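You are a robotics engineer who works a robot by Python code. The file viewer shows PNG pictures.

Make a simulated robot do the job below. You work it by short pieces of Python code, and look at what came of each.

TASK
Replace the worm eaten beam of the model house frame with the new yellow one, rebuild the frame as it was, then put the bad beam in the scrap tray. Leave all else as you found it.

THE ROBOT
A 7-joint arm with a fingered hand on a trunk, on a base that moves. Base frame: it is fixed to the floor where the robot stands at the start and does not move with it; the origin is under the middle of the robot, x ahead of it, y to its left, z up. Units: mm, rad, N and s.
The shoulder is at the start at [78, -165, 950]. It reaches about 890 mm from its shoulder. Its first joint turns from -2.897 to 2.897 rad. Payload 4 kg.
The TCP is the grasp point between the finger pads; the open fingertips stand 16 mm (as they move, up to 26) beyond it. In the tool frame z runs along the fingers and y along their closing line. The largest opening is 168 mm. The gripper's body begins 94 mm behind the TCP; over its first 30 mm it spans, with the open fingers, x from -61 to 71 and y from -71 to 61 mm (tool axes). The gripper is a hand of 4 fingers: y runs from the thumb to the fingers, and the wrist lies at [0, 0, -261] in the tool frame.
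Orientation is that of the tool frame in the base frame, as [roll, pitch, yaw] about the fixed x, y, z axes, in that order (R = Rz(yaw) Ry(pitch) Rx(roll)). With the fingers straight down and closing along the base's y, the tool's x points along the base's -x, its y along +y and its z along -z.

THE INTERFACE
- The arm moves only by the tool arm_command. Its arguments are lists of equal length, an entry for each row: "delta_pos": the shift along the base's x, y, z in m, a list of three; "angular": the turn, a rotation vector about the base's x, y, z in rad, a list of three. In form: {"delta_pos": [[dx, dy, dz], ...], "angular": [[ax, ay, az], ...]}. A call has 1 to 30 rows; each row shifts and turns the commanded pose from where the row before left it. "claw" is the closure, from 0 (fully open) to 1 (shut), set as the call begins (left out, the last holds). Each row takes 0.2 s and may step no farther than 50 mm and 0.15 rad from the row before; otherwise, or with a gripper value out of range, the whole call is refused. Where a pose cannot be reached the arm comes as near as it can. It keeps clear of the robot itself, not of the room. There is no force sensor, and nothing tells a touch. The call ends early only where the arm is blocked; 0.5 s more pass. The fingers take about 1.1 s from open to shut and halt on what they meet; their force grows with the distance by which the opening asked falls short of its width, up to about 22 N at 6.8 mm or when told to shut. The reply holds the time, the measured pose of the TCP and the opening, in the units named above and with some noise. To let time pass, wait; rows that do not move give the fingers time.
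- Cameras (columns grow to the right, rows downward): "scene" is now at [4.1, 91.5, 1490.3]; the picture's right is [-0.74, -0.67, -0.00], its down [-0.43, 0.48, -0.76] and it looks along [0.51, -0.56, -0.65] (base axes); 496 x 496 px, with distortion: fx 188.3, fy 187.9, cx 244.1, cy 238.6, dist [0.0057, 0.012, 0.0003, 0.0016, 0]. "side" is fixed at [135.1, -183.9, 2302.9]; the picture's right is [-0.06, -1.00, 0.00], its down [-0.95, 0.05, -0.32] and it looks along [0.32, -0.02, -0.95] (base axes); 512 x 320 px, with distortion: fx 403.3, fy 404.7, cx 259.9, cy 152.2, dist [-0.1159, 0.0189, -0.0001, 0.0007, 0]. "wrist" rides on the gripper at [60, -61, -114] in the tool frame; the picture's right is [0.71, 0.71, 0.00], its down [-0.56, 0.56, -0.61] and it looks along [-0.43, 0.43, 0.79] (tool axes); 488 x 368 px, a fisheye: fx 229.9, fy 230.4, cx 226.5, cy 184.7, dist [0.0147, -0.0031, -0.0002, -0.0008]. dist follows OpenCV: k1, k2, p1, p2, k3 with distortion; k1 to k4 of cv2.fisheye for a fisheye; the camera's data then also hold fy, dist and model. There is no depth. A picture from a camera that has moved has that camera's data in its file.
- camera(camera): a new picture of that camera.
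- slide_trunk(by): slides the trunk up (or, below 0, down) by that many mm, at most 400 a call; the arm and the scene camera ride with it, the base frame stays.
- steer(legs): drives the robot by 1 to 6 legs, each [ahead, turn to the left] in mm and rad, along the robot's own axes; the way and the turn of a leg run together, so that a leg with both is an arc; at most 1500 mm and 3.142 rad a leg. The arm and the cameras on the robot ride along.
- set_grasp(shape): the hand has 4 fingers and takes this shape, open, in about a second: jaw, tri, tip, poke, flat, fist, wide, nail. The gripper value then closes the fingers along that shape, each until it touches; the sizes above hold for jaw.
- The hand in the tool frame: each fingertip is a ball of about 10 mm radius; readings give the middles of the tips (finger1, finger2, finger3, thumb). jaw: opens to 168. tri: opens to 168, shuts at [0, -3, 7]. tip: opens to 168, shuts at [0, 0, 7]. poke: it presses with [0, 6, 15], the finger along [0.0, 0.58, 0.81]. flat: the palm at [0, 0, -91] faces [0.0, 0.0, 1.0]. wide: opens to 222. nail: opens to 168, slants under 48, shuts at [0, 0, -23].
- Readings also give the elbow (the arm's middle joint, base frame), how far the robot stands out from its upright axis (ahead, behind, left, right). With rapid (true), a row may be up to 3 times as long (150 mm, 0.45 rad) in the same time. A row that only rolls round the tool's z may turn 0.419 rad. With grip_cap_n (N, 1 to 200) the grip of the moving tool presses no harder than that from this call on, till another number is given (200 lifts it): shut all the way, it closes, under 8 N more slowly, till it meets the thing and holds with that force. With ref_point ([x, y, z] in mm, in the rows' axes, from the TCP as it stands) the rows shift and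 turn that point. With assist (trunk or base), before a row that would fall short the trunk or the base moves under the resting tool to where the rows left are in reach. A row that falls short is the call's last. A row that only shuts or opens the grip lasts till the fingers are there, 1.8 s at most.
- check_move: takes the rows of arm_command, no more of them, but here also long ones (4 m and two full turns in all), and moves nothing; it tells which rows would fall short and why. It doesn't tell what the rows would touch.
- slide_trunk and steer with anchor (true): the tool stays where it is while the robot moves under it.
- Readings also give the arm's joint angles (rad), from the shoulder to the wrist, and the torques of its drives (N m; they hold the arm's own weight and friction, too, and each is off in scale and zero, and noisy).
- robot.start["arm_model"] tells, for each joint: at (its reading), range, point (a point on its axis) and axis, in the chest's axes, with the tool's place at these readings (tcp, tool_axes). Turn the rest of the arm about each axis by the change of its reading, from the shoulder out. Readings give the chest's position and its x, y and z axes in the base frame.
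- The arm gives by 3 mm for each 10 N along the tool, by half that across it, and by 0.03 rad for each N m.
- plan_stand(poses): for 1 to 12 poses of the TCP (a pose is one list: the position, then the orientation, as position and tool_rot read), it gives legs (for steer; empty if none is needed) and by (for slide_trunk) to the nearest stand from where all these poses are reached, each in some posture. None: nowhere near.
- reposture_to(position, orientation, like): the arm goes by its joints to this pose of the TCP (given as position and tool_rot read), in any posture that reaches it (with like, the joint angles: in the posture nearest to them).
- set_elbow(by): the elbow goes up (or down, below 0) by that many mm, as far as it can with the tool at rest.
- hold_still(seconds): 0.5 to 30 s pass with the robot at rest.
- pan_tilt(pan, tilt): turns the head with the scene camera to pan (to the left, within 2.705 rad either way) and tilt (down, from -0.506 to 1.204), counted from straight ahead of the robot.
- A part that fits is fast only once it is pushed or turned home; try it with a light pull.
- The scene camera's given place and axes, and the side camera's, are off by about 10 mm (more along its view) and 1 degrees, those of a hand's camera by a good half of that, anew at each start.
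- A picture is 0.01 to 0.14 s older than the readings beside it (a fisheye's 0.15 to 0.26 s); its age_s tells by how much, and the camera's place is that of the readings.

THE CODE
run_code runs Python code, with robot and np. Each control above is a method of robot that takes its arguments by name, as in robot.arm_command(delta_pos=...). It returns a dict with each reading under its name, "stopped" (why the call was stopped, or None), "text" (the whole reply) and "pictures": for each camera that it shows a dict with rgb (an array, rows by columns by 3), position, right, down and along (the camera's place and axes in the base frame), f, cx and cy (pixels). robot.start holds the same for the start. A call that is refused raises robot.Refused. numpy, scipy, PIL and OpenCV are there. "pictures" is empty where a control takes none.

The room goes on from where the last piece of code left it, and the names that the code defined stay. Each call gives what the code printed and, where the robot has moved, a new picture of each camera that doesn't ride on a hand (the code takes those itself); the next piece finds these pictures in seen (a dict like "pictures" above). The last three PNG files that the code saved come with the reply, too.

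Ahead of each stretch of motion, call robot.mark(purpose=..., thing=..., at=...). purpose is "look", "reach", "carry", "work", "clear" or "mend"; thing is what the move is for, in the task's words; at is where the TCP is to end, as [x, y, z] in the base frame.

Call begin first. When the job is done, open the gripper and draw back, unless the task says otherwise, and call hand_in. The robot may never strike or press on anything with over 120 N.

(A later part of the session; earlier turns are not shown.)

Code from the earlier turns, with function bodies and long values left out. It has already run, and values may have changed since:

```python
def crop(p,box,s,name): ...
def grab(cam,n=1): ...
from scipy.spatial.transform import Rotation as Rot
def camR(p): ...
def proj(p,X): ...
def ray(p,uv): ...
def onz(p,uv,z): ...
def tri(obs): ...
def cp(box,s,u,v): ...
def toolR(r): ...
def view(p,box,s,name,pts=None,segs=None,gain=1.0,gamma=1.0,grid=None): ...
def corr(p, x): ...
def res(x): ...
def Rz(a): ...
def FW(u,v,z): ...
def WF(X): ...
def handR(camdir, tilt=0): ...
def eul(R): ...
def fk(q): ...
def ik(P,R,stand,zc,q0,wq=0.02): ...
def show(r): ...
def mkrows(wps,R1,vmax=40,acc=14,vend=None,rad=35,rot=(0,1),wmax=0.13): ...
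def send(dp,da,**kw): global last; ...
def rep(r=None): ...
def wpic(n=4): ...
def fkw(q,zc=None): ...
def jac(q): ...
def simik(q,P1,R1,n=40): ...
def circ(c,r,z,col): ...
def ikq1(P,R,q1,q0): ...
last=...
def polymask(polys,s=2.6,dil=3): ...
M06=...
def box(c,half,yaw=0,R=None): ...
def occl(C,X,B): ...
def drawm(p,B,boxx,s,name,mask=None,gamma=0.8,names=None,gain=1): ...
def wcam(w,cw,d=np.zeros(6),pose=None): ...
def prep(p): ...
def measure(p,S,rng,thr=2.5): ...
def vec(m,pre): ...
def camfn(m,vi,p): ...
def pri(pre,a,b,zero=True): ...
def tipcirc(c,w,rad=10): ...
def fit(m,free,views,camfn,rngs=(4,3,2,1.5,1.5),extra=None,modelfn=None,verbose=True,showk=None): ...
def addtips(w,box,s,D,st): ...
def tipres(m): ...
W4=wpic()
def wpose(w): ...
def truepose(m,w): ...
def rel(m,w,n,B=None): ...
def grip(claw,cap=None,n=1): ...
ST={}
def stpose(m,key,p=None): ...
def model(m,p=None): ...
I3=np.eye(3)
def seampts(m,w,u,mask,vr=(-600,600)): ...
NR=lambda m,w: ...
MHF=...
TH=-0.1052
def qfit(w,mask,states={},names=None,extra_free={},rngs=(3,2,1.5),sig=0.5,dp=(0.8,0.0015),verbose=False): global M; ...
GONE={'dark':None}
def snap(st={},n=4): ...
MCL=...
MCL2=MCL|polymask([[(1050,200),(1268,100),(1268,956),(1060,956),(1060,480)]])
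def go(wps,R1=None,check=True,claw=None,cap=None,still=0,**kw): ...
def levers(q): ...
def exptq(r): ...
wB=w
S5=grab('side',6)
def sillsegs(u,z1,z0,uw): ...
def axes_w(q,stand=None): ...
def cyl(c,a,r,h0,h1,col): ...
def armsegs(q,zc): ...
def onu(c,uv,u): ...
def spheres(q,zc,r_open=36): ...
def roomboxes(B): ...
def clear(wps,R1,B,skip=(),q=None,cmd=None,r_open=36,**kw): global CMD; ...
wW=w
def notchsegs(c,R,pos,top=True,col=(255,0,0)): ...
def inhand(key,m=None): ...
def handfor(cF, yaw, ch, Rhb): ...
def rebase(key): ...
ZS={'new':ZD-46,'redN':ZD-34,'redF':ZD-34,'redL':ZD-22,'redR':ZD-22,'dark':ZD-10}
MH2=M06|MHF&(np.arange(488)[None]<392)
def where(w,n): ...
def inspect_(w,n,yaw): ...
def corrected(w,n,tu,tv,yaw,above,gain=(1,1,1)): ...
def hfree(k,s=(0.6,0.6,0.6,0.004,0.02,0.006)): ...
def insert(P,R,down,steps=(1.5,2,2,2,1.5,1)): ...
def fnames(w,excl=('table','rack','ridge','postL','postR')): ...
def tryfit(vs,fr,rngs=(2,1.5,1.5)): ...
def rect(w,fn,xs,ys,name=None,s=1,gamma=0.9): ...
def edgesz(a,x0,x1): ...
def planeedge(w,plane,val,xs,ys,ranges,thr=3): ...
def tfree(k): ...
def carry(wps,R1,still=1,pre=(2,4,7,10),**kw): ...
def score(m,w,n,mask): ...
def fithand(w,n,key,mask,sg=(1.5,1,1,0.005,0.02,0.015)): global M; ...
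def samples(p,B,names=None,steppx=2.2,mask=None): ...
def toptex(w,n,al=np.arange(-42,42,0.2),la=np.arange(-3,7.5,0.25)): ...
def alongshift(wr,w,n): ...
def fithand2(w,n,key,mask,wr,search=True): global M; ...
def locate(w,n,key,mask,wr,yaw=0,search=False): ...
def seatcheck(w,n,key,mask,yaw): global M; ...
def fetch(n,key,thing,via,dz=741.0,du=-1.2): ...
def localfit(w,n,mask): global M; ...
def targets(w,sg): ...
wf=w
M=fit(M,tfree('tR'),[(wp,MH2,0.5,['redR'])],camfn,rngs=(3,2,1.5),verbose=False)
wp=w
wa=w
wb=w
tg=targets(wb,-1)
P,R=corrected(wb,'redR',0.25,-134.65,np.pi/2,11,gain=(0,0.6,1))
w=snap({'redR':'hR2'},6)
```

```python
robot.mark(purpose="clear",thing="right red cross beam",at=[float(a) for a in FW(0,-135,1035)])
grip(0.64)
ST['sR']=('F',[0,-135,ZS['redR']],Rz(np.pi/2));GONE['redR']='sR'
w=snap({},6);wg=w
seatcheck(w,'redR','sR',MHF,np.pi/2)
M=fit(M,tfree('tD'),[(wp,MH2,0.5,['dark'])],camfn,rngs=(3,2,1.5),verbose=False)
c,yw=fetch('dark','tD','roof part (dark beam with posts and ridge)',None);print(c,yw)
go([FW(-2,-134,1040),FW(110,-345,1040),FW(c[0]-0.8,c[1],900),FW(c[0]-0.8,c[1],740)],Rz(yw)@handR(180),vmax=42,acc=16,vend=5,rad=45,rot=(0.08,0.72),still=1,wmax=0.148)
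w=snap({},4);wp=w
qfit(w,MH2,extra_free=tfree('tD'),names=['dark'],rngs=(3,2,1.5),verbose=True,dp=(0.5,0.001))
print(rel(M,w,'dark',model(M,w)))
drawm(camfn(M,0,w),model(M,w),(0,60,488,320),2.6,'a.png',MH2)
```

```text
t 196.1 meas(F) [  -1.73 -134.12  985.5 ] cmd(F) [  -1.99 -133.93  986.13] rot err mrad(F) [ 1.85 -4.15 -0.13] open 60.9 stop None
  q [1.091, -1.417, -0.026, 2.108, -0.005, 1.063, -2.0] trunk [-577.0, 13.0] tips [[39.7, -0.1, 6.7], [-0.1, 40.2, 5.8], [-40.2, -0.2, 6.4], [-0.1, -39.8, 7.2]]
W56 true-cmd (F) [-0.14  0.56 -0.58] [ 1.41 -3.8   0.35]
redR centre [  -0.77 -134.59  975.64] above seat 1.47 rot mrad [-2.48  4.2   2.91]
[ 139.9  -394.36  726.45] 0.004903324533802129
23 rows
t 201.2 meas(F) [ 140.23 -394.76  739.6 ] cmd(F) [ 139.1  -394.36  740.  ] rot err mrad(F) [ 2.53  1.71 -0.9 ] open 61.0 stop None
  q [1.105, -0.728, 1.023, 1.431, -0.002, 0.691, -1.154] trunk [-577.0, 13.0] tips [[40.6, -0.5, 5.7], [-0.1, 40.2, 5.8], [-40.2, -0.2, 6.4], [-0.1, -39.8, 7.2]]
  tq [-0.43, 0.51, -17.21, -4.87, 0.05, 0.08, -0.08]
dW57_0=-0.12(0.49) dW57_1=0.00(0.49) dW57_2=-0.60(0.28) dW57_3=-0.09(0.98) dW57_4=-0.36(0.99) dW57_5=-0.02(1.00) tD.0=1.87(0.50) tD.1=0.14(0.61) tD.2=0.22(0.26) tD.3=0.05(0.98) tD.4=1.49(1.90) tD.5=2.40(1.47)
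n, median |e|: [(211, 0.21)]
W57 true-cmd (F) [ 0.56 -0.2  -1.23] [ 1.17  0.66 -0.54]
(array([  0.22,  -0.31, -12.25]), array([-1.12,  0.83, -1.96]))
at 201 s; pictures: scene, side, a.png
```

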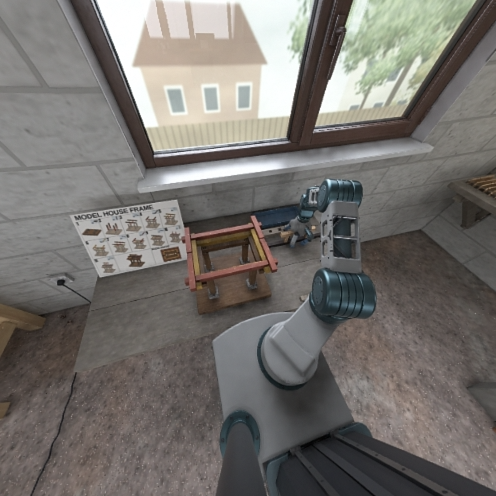

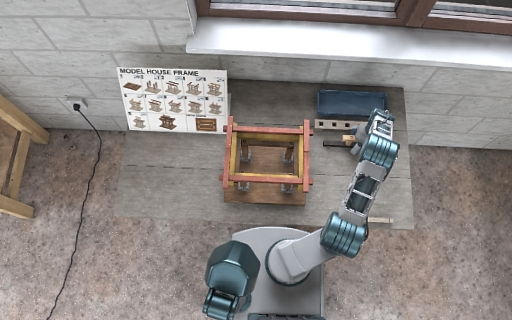

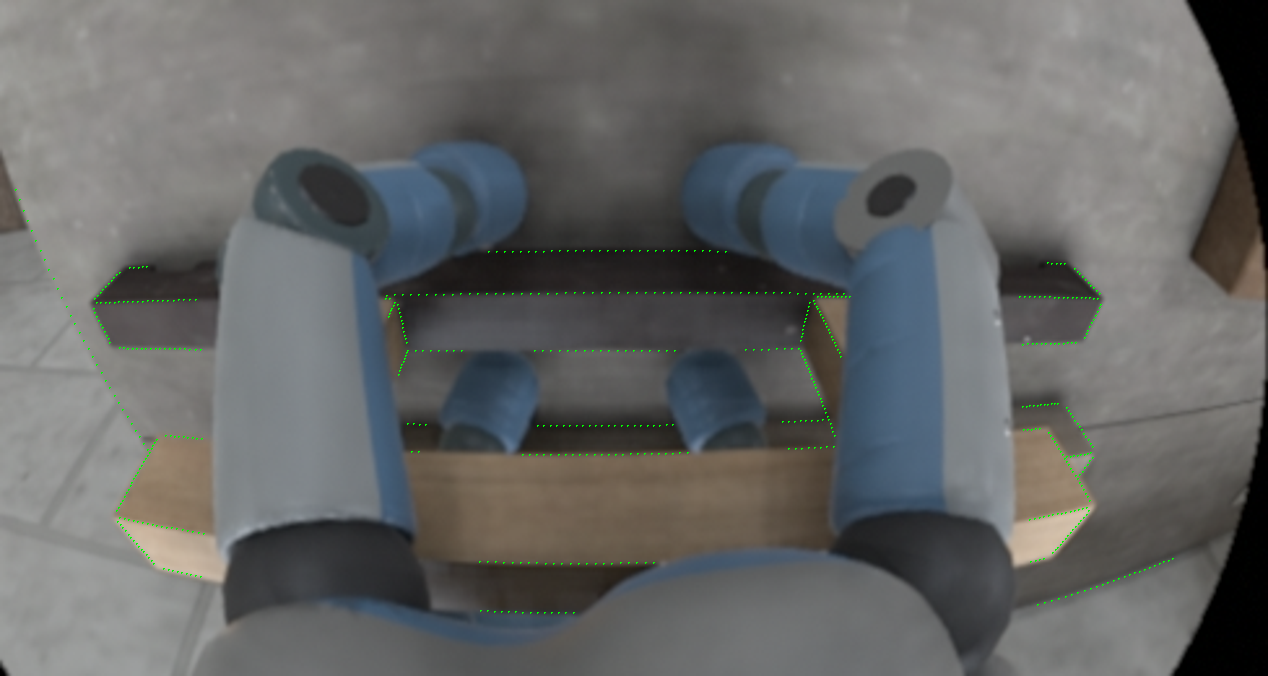

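```python
grip(1.0,10);assert 20<last['opening']<38
robot.mark(purpose="carry",thing="roof part (dark beam with posts and ridge)",at=[float(a) for a in FW(0,0,997)])
ST['hD2']=('hand',[0.1,-0.3,-11.0],Rz(-0.004))
P,R=handfor([0.1,0.4,ZS['dark']+20],0,*inhand('hD2'));print(WF(P))
carry([FW(139,-394.4,900),FW(110,-375,1042),FW(0,-10,1042),P],R,vmax=36,acc=12,vend=5,rad=60,still=2)
GONE['dark']=None
w=snap({'dark':'hD2'},6);wa=w
NB=('table','rack','base','ridge','postL','postR')
qfit(w,MCL,names=[k for k in fnames(w) if k!='dark'],rngs=(2.5,1.5,1.5),dp=(1,0.002))
fithand(w,'dark','hD2',MCL);inspect_(w,'dark',0)
drawm(camfn(M,0,w),model(M,w),(0,0,488,368),2.6,'a.png',MCL)
```

```text
t 203.0 meas(F) [ 140.53 -394.73  739.8 ] cmd(F) [ 139.1  -394.36  740.  ] rot err mrad(F) [ 2.53  1.71 -0.9 ] open 29.0 stop None
  q [1.105, -0.728, 1.023, 1.429, -0.002, 0.693, -1.154] trunk [-577.0, 13.0] tips [[24.8, -0.6, 6.9], [0.1, 24.7, 7.0], [-25.5, 0.2, 6.5], [0.4, -23.7, 7.2]]
[  -0.      0.7  1017.17]
30 rows
t 209.5 meas(F) [   2.55   -0.33 1017.5 ] cmd(F) [  -0.      0.7  1017.17] rot err mrad(F) [-3.96  2.53 -2.  ] open 28.9 stop None
  q [0.672, -1.349, -0.066, 2.033, 0.005, 1.175, -0.103] trunk [-577.0, 13.0] tips [[21.9, -0.6, 5.9], [0.0, 22.7, 5.9], [-21.7, -0.7, 5.6], [-0.4, -21.5, 6.4]]
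  tq [-0.09, -0.09, -8.28, -6.86, 0.0, 0.04, -0.04] expected (np.float64(-7.94), np.float64(-6.17))
W58 true-cmd (F) [ 2.45 -0.89 -0.52] [-0.86 -2.64 -1.06]
in hand [ -0.01   0.92 -11.22] [ 2.36 19.75  3.83] score 53.3
dark centre [   2.46    0.72 1005.43] above seat 19.26 rot mrad [ 1.46 17.11  6.77]
at 210 s; pictures: scene, side, a.png
```

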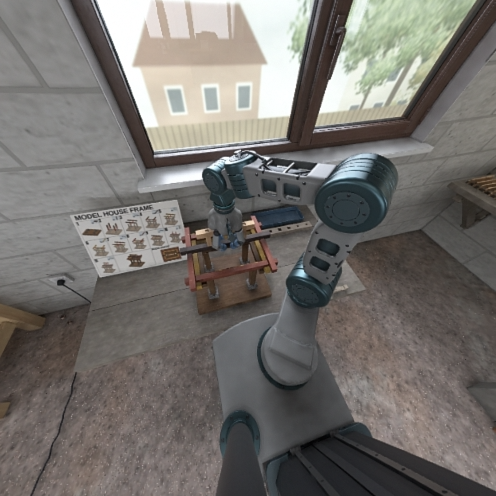

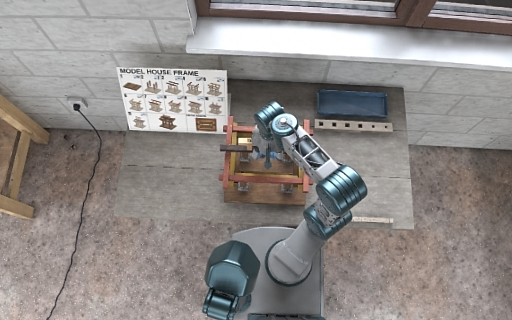

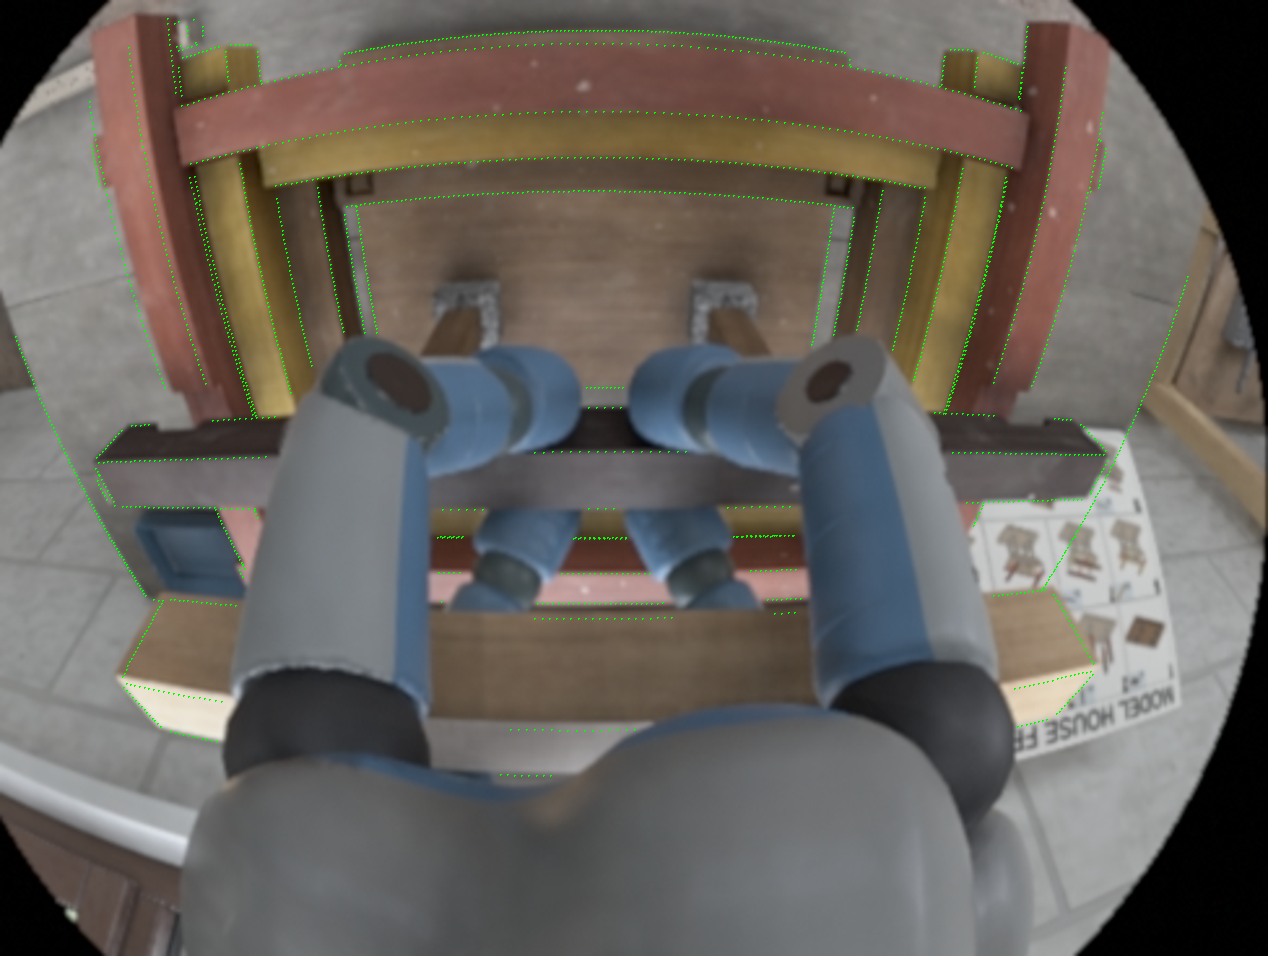

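```python
for k,v in (('sR',-134.7),('sL',135.3)):
    ST[k]=('F',[0.1,v,ZS['redR']],Rz(np.pi/2))
    for i in range(6): M[k+'.%d'%i]=0.
MH3=M06|MHF&(np.arange(488)[None]<392)
vs=[(wa,MCL,0.5,[n for n in fnames(wa,NB) if n!='dark']),(wg,MH3,0.5,fnames(wg,NB)),(wf,MH2,0.5,fnames(wf,NB))]
fr={}
for k in ('sR','sL'): fr.update(hfree(k,(0.7,0.7,1.5,0.003,0.005,0.005)))
fr.update(hfree('sW',(0.5,0.7,1.0,0.003,0.005,0.005)))
for w_,*_ in vs: fr.update(pri('d%s_'%w_['id'],1,0.002))
M=fit(M,fr,vs,camfn,rngs=(2,1.5,1.5))
for n in ('redR','redL','new'): inspect_(wa,n,np.pi/2)
_m2=model
def model(m,p=None):
    B=_m2(m,p)
    if 'ridge' in B and p is not None and p.get('st',{}).get('dark'):
        c,hf,R=B['ridge'];B['ridge']=(c+R@[m.get('rg.0',0),m.get('rg.1',0),m.get('rg.2',0)],hf,R@Rz(m.get('rg.5',0)))
    return B
M=fit(M,{'rg.0':(0,2),'rg.1':(0,2),'rg.2':(0,1),'rg.5':(0,0.02)},[(wp,MH2,0.5,['ridge'])],camfn,rngs=(2,1.5,1.5))
def fitunit(w):
    global M
    rebase('hD2');c,R=inhand('hD2');e=Rot.from_matrix(R).as_rotvec();ST['hD2']=('hand',c,Rot.from_rotvec([e[0],0,e[2]]).as_matrix())
    fr=hfree('hD2',(1.5,1.5,1,0.01,0.01,0.015));fr.update({'rg.0':(None,0.7),'rg.5':(None,0.008),'rg.1':(None,0.15)})
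    M=fit(M,fr,[(w,MCL,0.5,['dark','ridge'])],camfn,rngs=(3,2,1.5,1.5),verbose=False)
    c,R=inhand('hD2');print('in hand',c,Rot.from_matrix(R).as_rotvec()*1000,[round(M[k],3) for k in ('rg.0','rg.1','rg.5')]);return inspect_(w,'dark',0)
fitunit(wa)
a,b=toptex(wp,'dark',np.arange(30,58,0.2),np.arange(-6,8,0.25)),toptex(wa,'dark',np.arange(30,58,0.2),np.arange(-6,8,0.25))
for t in (a,b):
    t=t[:,40:110];j=np.unravel_index(t.argmax(),t.shape);print('speck',38+j[1]*0.2,-6+j[0]*0.25,t.max())
drawm(camfn(M,0,wa),model(M,wa),(20,0,450,300),3,'a.png',MCL)
```

```text
sR.0=-0.60(0.24) sR.1=1.35(0.21) sR.2=0.10(0.23) sR.3=0.13(2.50) sR.4=-0.82(1.55) sR.5=-2.76(1.22) sL.0=-0.12(0.41) sL.1=0.05(0.14) sL.2=0.13(0.17) sL.3=-5.57(2.47) sL.4=1.47(2.88) sL.5=3.51(2.36) sW.0=0.35(0.19) sW.1=0.42(0.18) sW.2=-0.22(0.28) sW.3=0.63(2.96) sW.4=-1.13(3.34) sW.5=-2.95(2.32)
n, median |e|: [(1089, 0.2), (412, 0.23), (861, 0.24)]
redR centre [  -0.5  -133.35  974.26] above seat 0.10 rot mrad [ 0.13 -0.82 -2.76]
redL centre [ -0.02 135.35 974.3 ] above seat 0.13 rot mrad [-5.57  1.47  3.51]
new centre [   0.35 -119.58  949.95] above seat -0.22 rot mrad [ 0.63 -1.13 -2.95]
rg.0=-0.67(0.07) rg.1=0.46(0.11) rg.2=0.58(0.05) rg.5=1.04(0.81)
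n, median |e|: [(174, 0.14)]
in hand [  0.54   1.17 -11.53] [-1.36 -8.48  1.74] [np.float64(-0.421), np.float64(0.403), np.float64(-0.007)]
dark centre [   3.01    1.07 1005.19] above seat 19.02 rot mrad [ -2.98 -11.44   4.78]
speck 48.8 2.75 18.691100658486718
speck 48.4 2.75 27.87550577393776
at 210 s; pictures: a.png
```

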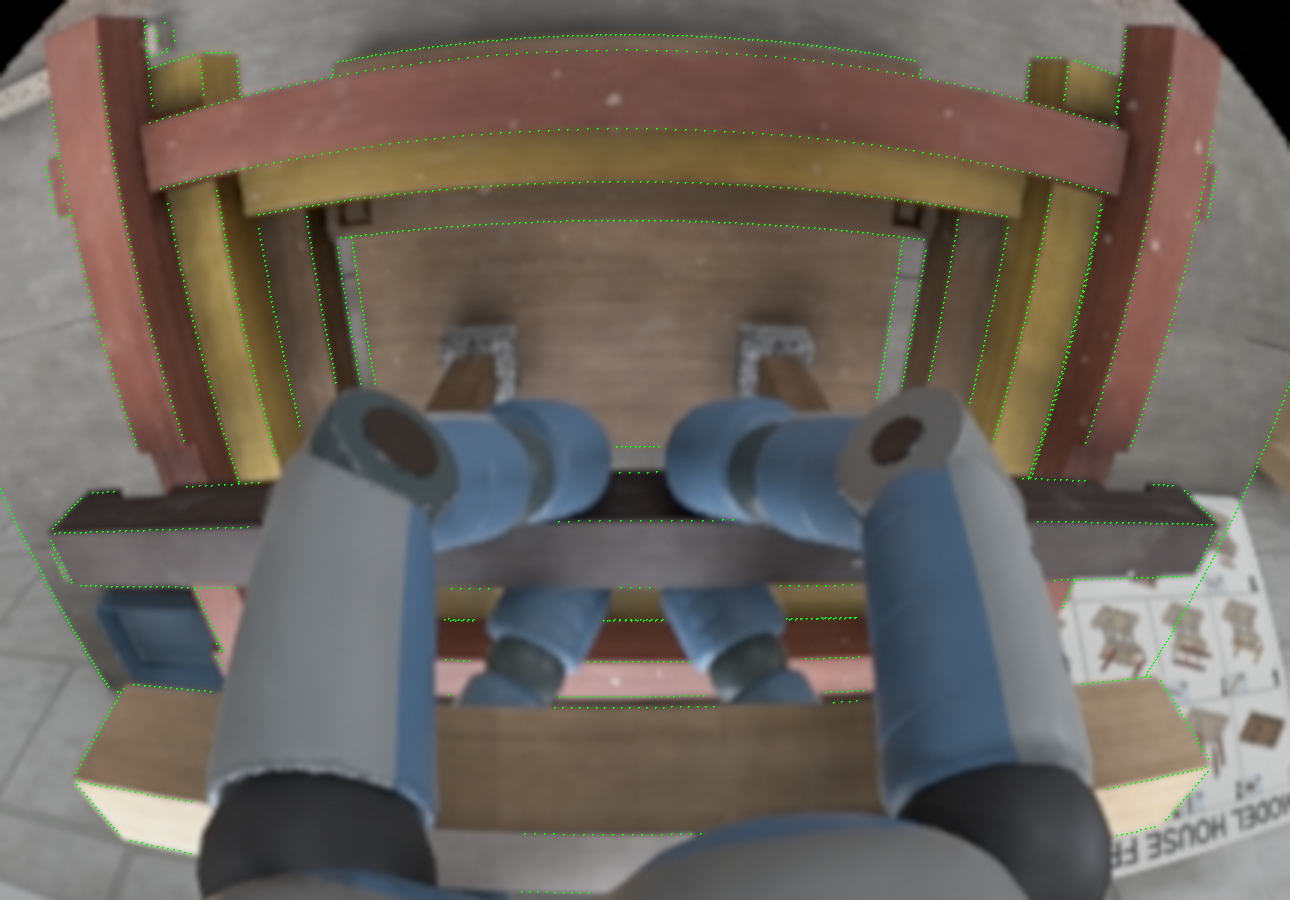

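```python
P,R=corrected(wa,'dark',-0.1,1.2,-0.0015,12,gain=(0.7,0,1))
go([P],R,vmax=3,acc=3,vend=3,rot=(0,0.7),still=2)
w=snap({'dark':'hD2'},6);wb=w
qfit(w,MCL,names=[k for k in fnames(w) if k!='dark'],rngs=(2.5,1.5,1.5),dp=(1,0.002))
fitunit(w)
def local2(w):
    global M
    fr=pri('d%s_'%w['id'],1,0.002);rebase('sR');rebase('sL')
    for k in ('sR','sL'): fr.update(hfree(k,(0.3,0.5,0.05,0.002,0.0005,0.002)))
    M=fit(M,fr,[(w,MCL,0.5,[k for k in fnames(w,NB) if k!='dark'])],camfn,rngs=(2,1.5,1.5),verbose=False)
    for n in ('redR','redL'): inspect_(w,n,np.pi/2)
    inspect_(w,'dark',0)
local2(w)
drawm(camfn(M,0,w),model(M,w),(20,110,450,230),3,'a.png',MCL)
view(w,(20,110,450,230),3,'b.png',gamma=0.7)
```

```text
6 rows
t 211.3 meas(F) [  -1.48   -0.26 1010.2 ] cmd(F) [  -3.11    0.82 1010.15] rot err mrad(F) [-5.34 -0.97 -5.71] open 28.9 stop None
  q [0.674, -1.363, -0.068, 2.066, 0.005, 1.143, -0.084] trunk [-577.0, 13.0] tips [[21.9, -0.6, 5.9], [0.0, 22.7, 5.9], [-21.7, -0.7, 5.6], [-0.4, -21.5, 6.4]]
  tq [-0.08, 0.04, -8.13, -6.75, -0.03, 0.02, -0.03]
W59 true-cmd (F) [ 1.01 -0.85 -1.7 ] [-1.31 -2.16 -3.5 ]
in hand [  0.66   1.08 -11.53] [ -0.39 -10.49   0.67] [np.float64(-0.203), np.float64(0.352), np.float64(-0.006)]
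dark centre [ -1.41   1.05 996.91] above seat 10.75 rot mrad [  0.36 -12.66  -5.12]
redR centre [  -0.5  -133.17  974.27] above seat 0.10 rot mrad [ 1.28 -0.81 -3.08]
redL centre [ -0.02 135.17 974.3 ] above seat 0.13 rot mrad [-6.42  1.56  2.68]
dark centre [ -1.44   1.17 996.86] above seat 10.69 rot mrad [ -0.53 -13.7   -5.33]
at 211 s; pictures: scene, side, a.png, b.png
```

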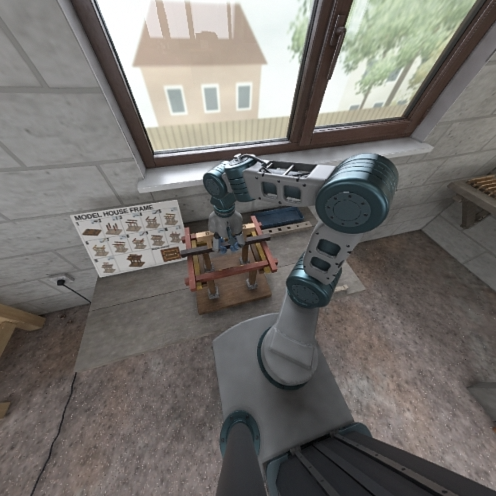

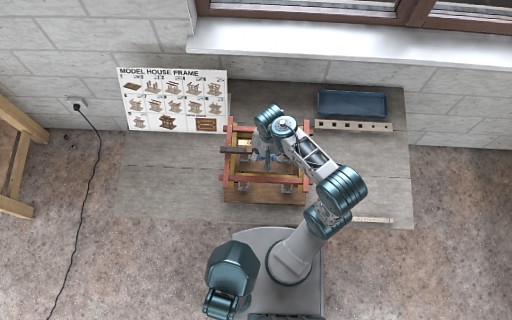

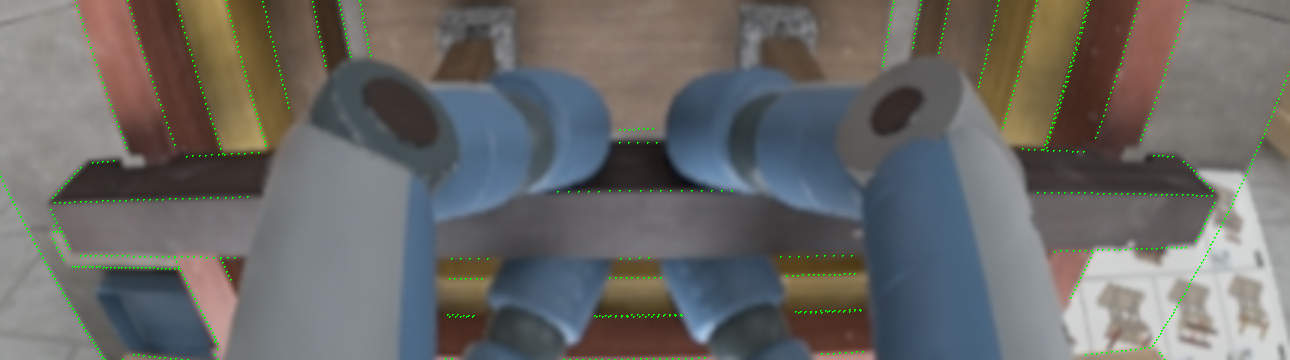

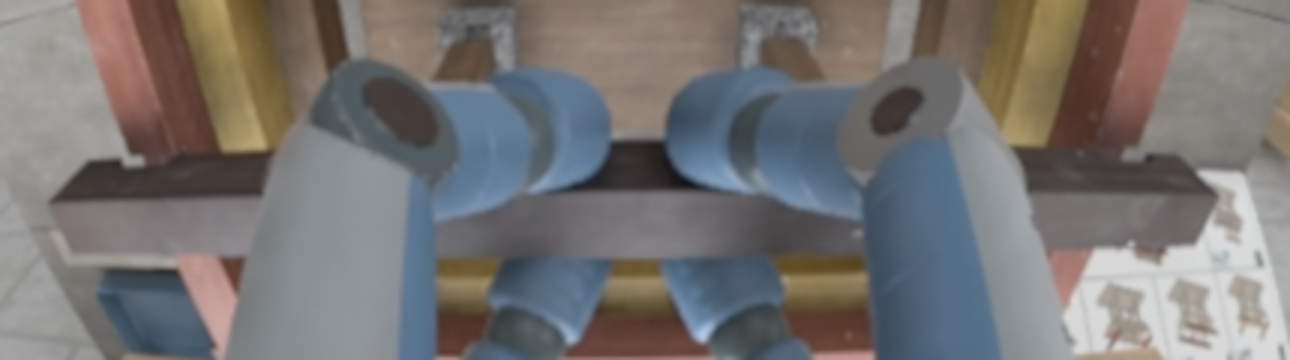

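```python
P,R=corrected(wb,'dark',-0.25,1.2,-0.002,10.2,gain=(0,0.3,1))
insert(P,R,11.8)
w=snap({'dark':'hD2'},6);wc=w
qfit(w,MCL,names=[k for k in fnames(w) if k!='dark'],rngs=(2.5,1.5,1.5),dp=(1,0.002))
fitunit(w);local2(w)
drawm(camfn(M,0,w),model(M,w),(20,0,450,300),3,'a.png',MCL)
view(w,(20,110,450,230),3,'b.png',gamma=0.7)
```

```text
t 213.4 meas(F) [ -1.06  -0.41 998.6 ] cmd(F) [ -1.87   0.85 997.86] rot err mrad(F) [-3.21 -0.15 -4.03] open 28.9 stop None
  q [0.677, -1.356, -0.047, 2.086, -0.003, 1.107, -0.091] trunk [-577.0, 13.0] tips [[21.9, -0.6, 5.9], [0.0, 22.7, 5.9], [-21.7, -0.7, 5.6], [-0.4, -21.5, 6.4]]
  tq [0.02, 0.02, -8.08, -6.14, 0.03, 0.19, -0.03] free (np.float64(-8.06), np.float64(-6.03))
W60 true-cmd (F) [ 1.25 -1.46 -1.15] [-0.24 -0.88 -2.02]
in hand [  0.68   0.65 -11.53] [ 1.57 -2.17  2.02] [np.float64(-0.602), np.float64(0.31), np.float64(-0.002)]
dark centre [  0.02   0.06 985.18] above seat -0.98 rot mrad [3.42 1.06 1.04]
redR centre [  -0.51 -133.41  974.28] above seat 0.11 rot mrad [ 2.15 -0.87 -4.67]
redL centre [ -0.02 135.12 974.31] above seat 0.14 rot mrad [-6.77  1.58  3.01]
dark centre [ -0.01   0.23 985.27] above seat -0.89 rot mrad [1.56 0.11 0.92]
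at 213 s; pictures: scene, side, a.png, b.png
```

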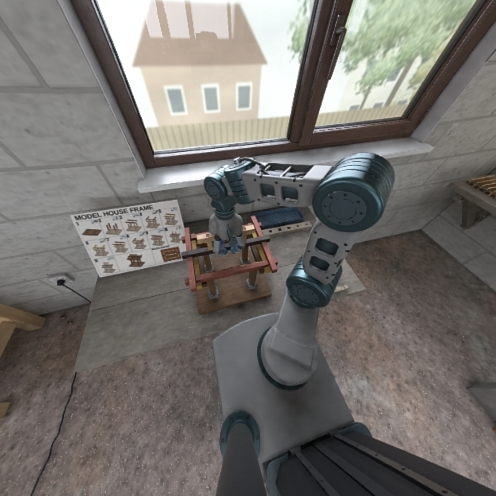

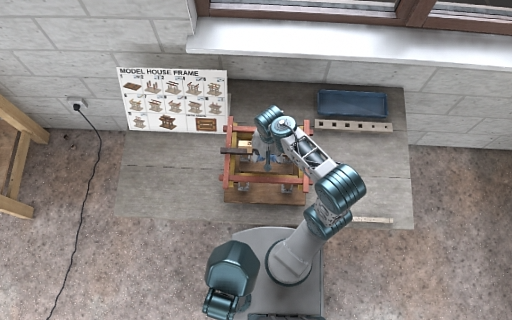

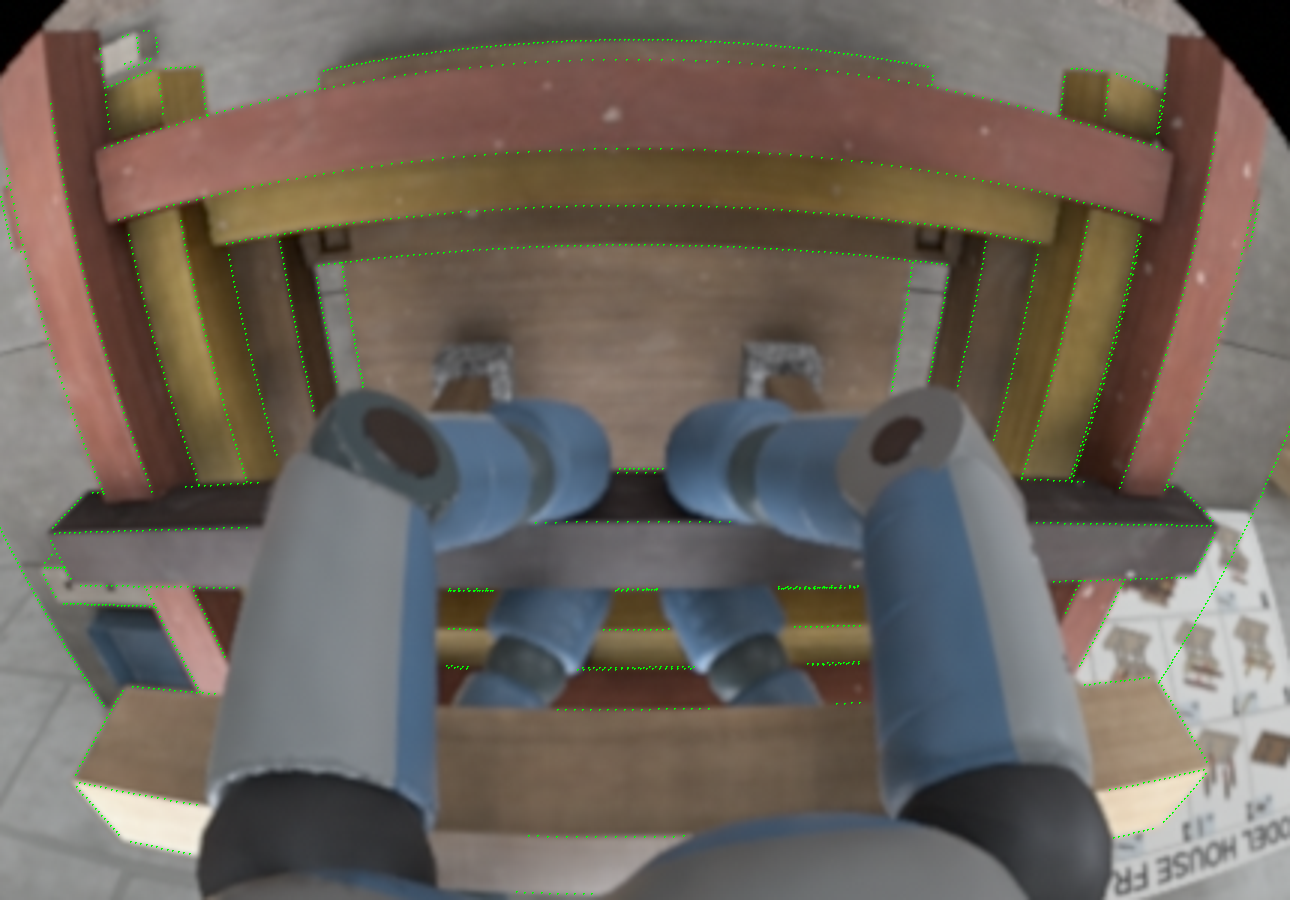

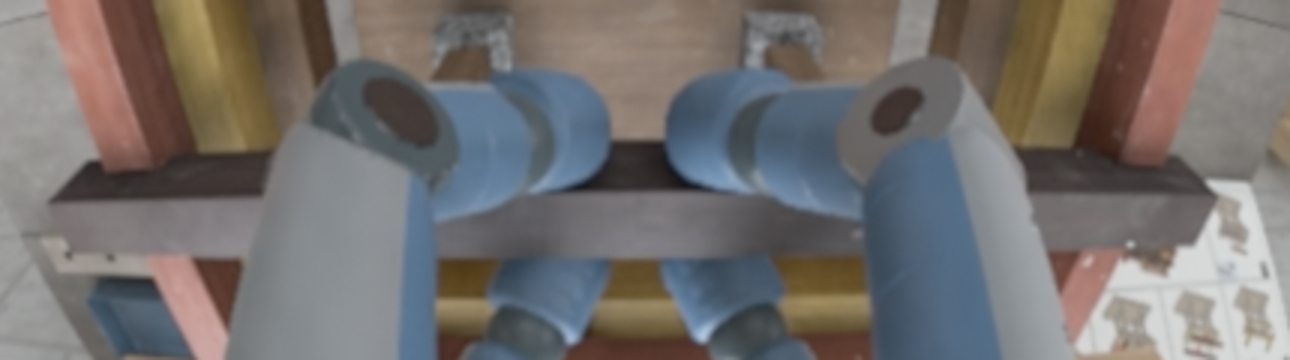

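```python
robot.mark(purpose="clear",thing="roof part (dark beam with posts and ridge)",at=[float(a) for a in FW(0,0,1115)])
grip(0.60)
ST['sD']=('F',[0,0,ZS['dark']],I3);GONE['dark']='sD'
w=snap({},6);wh=w
qfit(w,M06,names=[k for k in fnames(w) if k!='dark'],rngs=(2.5,1.5,1.5),dp=(1,0.002))
fr=hfree('sD',(1,1,2,0.004,0.003,0.008));fr.update({'rg.0':(0,2),'rg.1':(0,2),'rg.2':(0,2),'rg.5':(0,0.02)})
M=fit(M,fr,[(w,M06,0.5,['dark','ridge'])],camfn,rngs=(2.5,1.5,1.5))
inspect_(w,'dark',0);print('ridge',where(w,'ridge')[0])
# same measure on the first picture
ST['oD']=('F',[0,0,ZS['dark']],I3);W4['st']={'dark':'oD'}
fr=hfree('oD',(1,1,2,0.004,0.003,0.008));fr.update({'rg.0':(0,2),'rg.1':(0,2),'rg.2':(0,2),'rg.5':(0,0.02)});fr.update(pri('dW4_',1,0.002))
Mo=fit(M,fr,[(W4,M06,0.5,[n for n in model(M,W4) if n not in('table','rack','postL','postR','new')])],camfn,rngs=(2.5,1.5,1.5))
print('before: dark',WF(model(Mo,W4)['dark'][0]),'ridge',WF(model(Mo,W4)['ridge'][0]))
view(W4,(10,0,460,300),2.8,'a.png',gamma=0.8);view(w,(10,0,460,300),2.8,'b.png',gamma=0.8)
```

```text
t 214.6 meas(F) [ -1.16  -0.42 998.5 ] cmd(F) [ -1.87   0.85 997.86] rot err mrad(F) [-3.21 -0.15 -4.03] open 68.3 stop None
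  q [0.677, -1.356, -0.047, 2.086, -0.005, 1.107, -0.091] trunk [-577.0, 13.0] tips [[43.2, 0.5, 6.2], [0.4, 43.1, 7.0], [-43.1, 0.0, 5.9], [-0.2, -42.1, 7.3]]
W61 true-cmd (F) [ 1.23 -1.48 -1.23] [-0.87  0.06 -2.19]
sD.0=-0.09(0.12) sD.1=0.38(0.45) sD.2=-0.86(0.17) sD.3=2.47(1.88) sD.4=2.01(2.09) sD.5=0.24(1.41) rg.0=-0.53(0.20) rg.1=0.03(0.33) rg.2=0.47(0.17) rg.5=-1.33(1.98)
n, median |e|: [(393, 0.2)]
dark centre [ -0.09   0.38 985.3 ] above seat -0.86 rot mrad [2.47 2.01 0.24]
ridge [  -0.48    0.23 1056.77]
oD.0=0.32(0.12) oD.1=0.21(0.43) oD.2=0.05(0.16) oD.3=-0.83(1.89) oD.4=-0.81(2.04) oD.5=-1.16(1.36) rg.0=-0.28(0.18) rg.1=0.10(0.31) rg.2=0.22(0.17) rg.5=-1.34(1.90)
n, median |e|: [(1701, 0.21)]
before: dark [  0.32   0.21 986.22] ridge [  -0.02    0.37 1057.44]
at 215 s; pictures: scene, side, a.png, b.png
```

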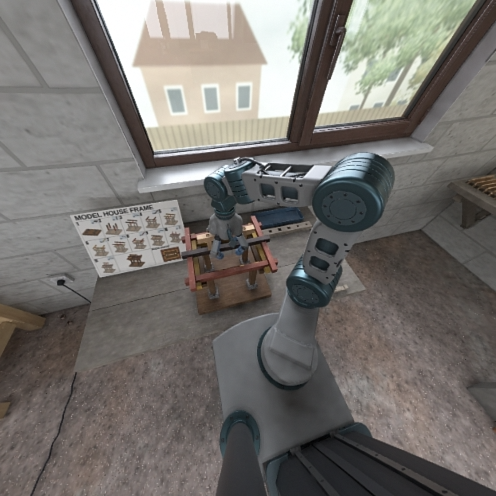

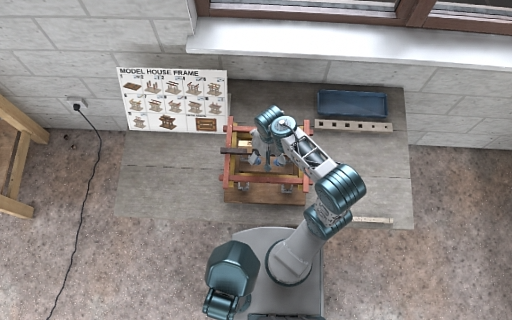

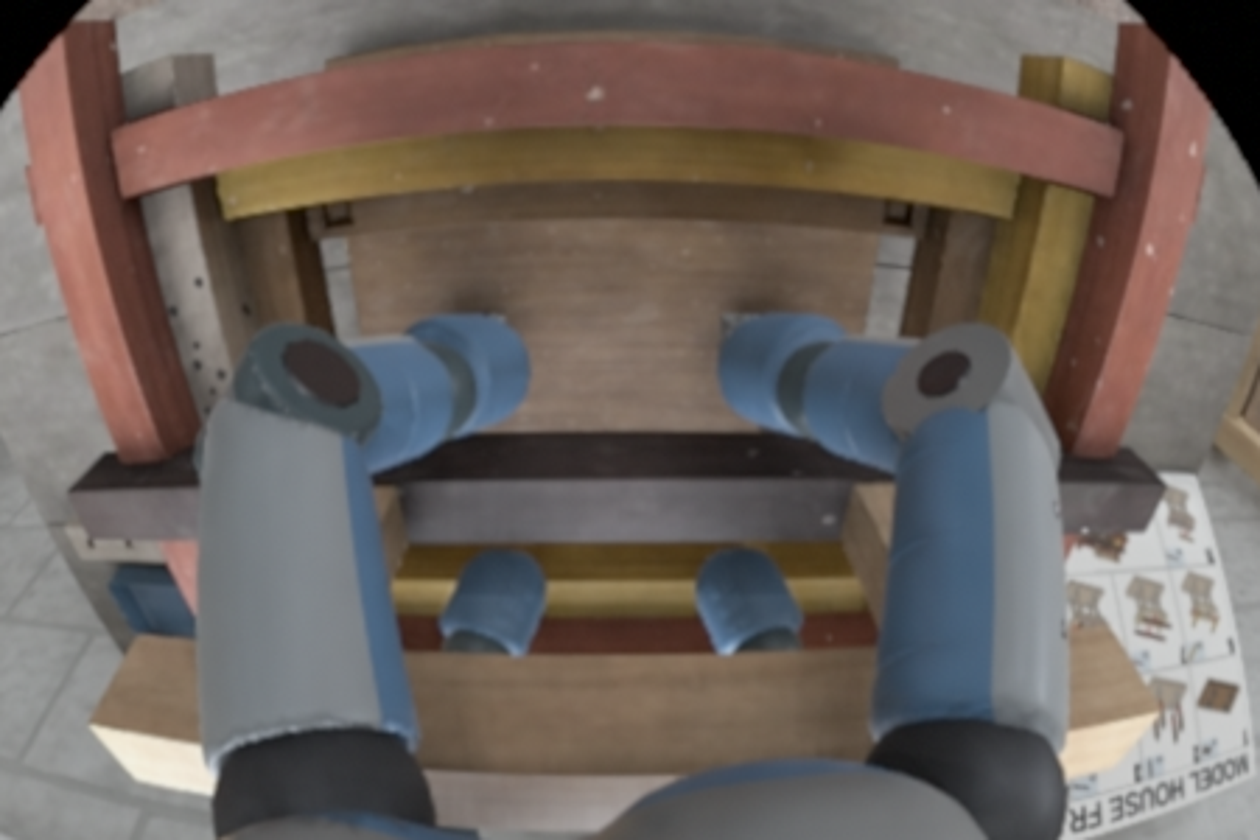

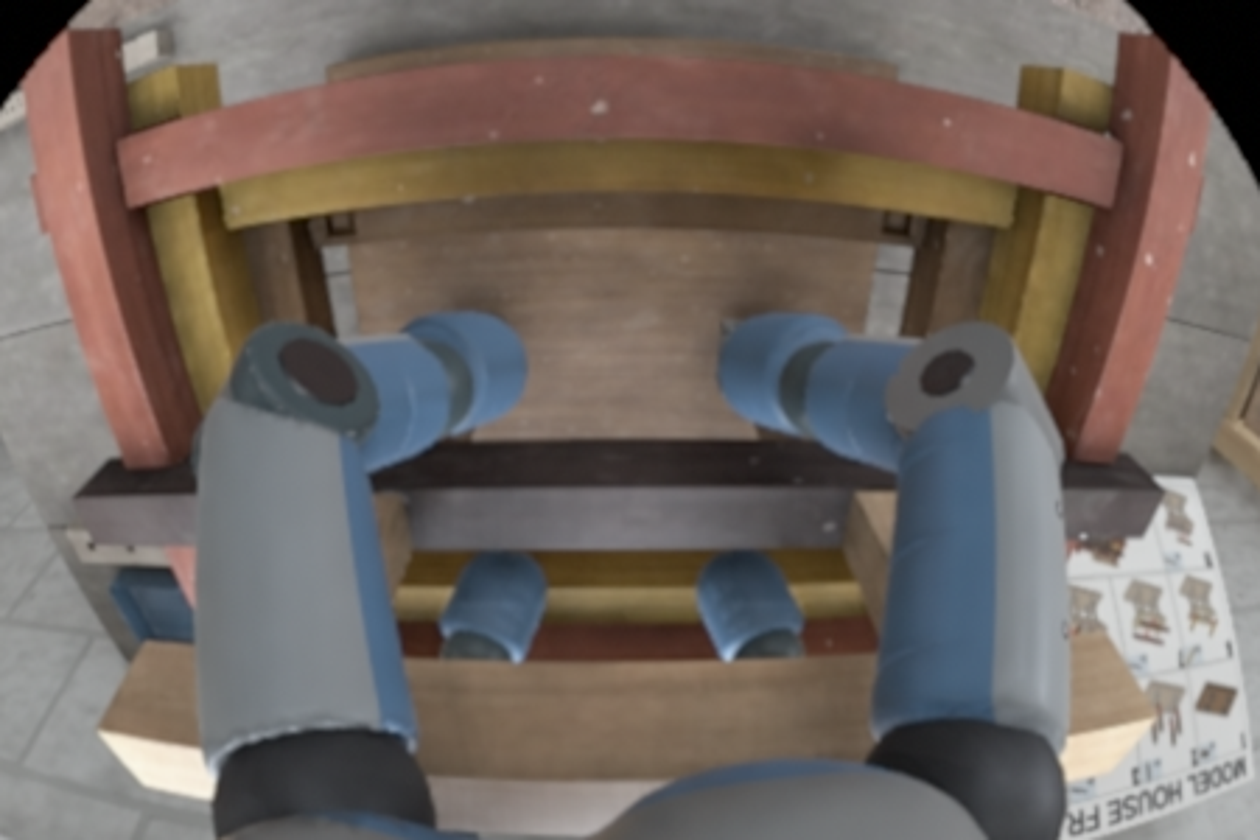

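```python
def trayseg(u0,u1,v0,v1,z,col): 
    P=[FW(u0,v0,z),FW(u1,v0,z),FW(u1,v1,z),FW(u0,v1,z)];return [(P[i],P[(i+1)%4],col) for i in range(4)]
S8=grab('side',6);cS=camfn(M,0,S8)
# rim corners: far-left and near-left, seen from the side camera and from the wrist
for nm,a,b,c in [('FL',cp((215,75),6.5,675,97),cp((0,0),2.6,55,187),cp((0,0),2.6,135,460)),('NL',cp((215,75),6.5,668,240),cp((0,0),2.6,158,150),cp((0,0),2.6,15,245))]:
    X,e=tri([(camfn(M,0,S5),a),(camfn(M,0,wB),b),(camfn(M,0,wW),c)]);print(nm,WF(X),e)
sg=trayseg(266,386,-510,-208,745,(255,0,0))+trayseg(266,386,-510,-208,716,(0,255,0))
view(cS,(305,80,400,140),12,'a.png',segs=sg,gamma=0.7)
view(camfn(M,0,wB),(5,0,95,85),9,'b.png',segs=sg,gamma=0.7)
view(camfn(M,0,wW),(0,70,80,195),7,'c.png',segs=sg,gamma=0.7)
```

```text
FL [ 376.11 -212.32  746.55] [array([-0.1,  0.3]), array([-0.9,  0. ]), array([ 0.5, -0.6])]
NL [ 272.53 -209.98  746.34] [array([0.6, 0.2]), array([-1.1,  1.3]), array([ 1. , -1.8])]
at 215 s; pictures: a.png, b.png, c.png
```

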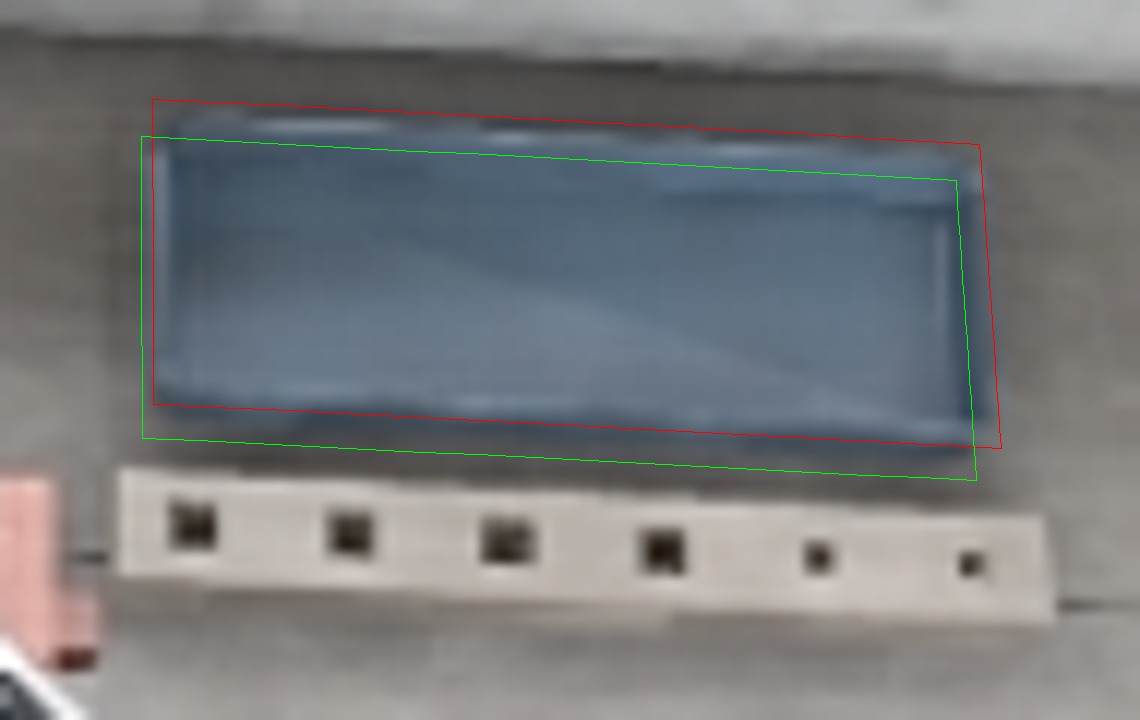

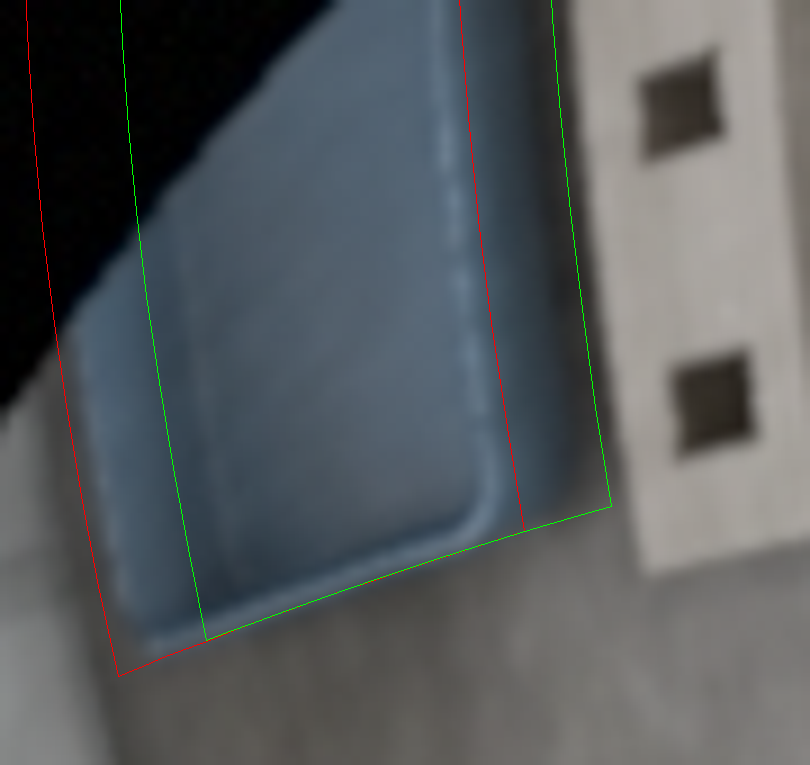

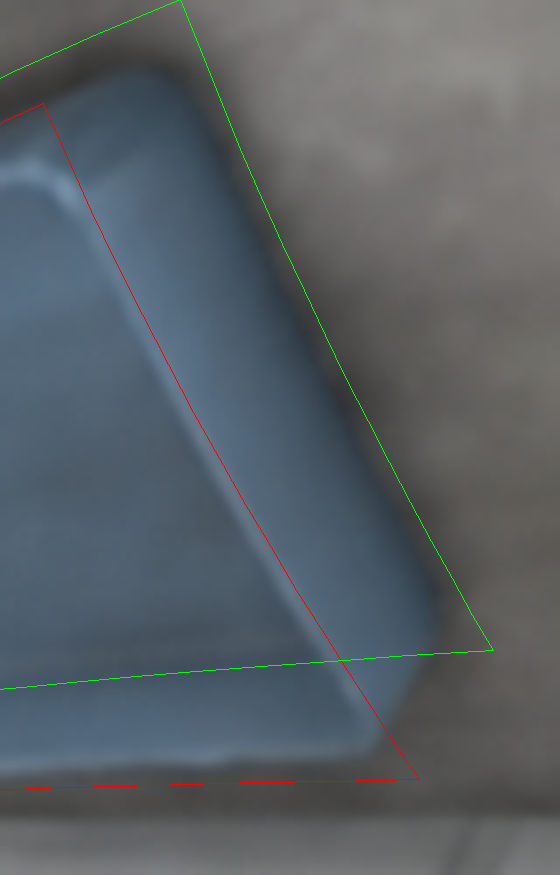

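```python
c,Rb=stpose(M,'tB');print(WF(c),Rot.from_matrix(Rz(-TH)@Rb).as_rotvec())
print(GONE)
s=grab('side',4);sc=grab('scene',4)
from PIL import Image
Image.fromarray(np.clip(s['rgb'],0,255).astype(np.uint8)).resize((1536,960),Image.LANCZOS).save('a.png')
Image.fromarray(np.clip(sc['rgb'],0,255).astype(np.uint8)).resize((1240,1240),Image.LANCZOS).save('b.png')
```

```text
[-170.34 -392.75  726.28] [ 0.  0. -0.]
{'dark': 'sD', 'redR': 'sR', 'redL': 'sL', 'redF': 'sF', 'redN': 'sN', 'yelR': 'tB', 'new': 'sW'}
at 215 s; pictures: a.png, b.png
```

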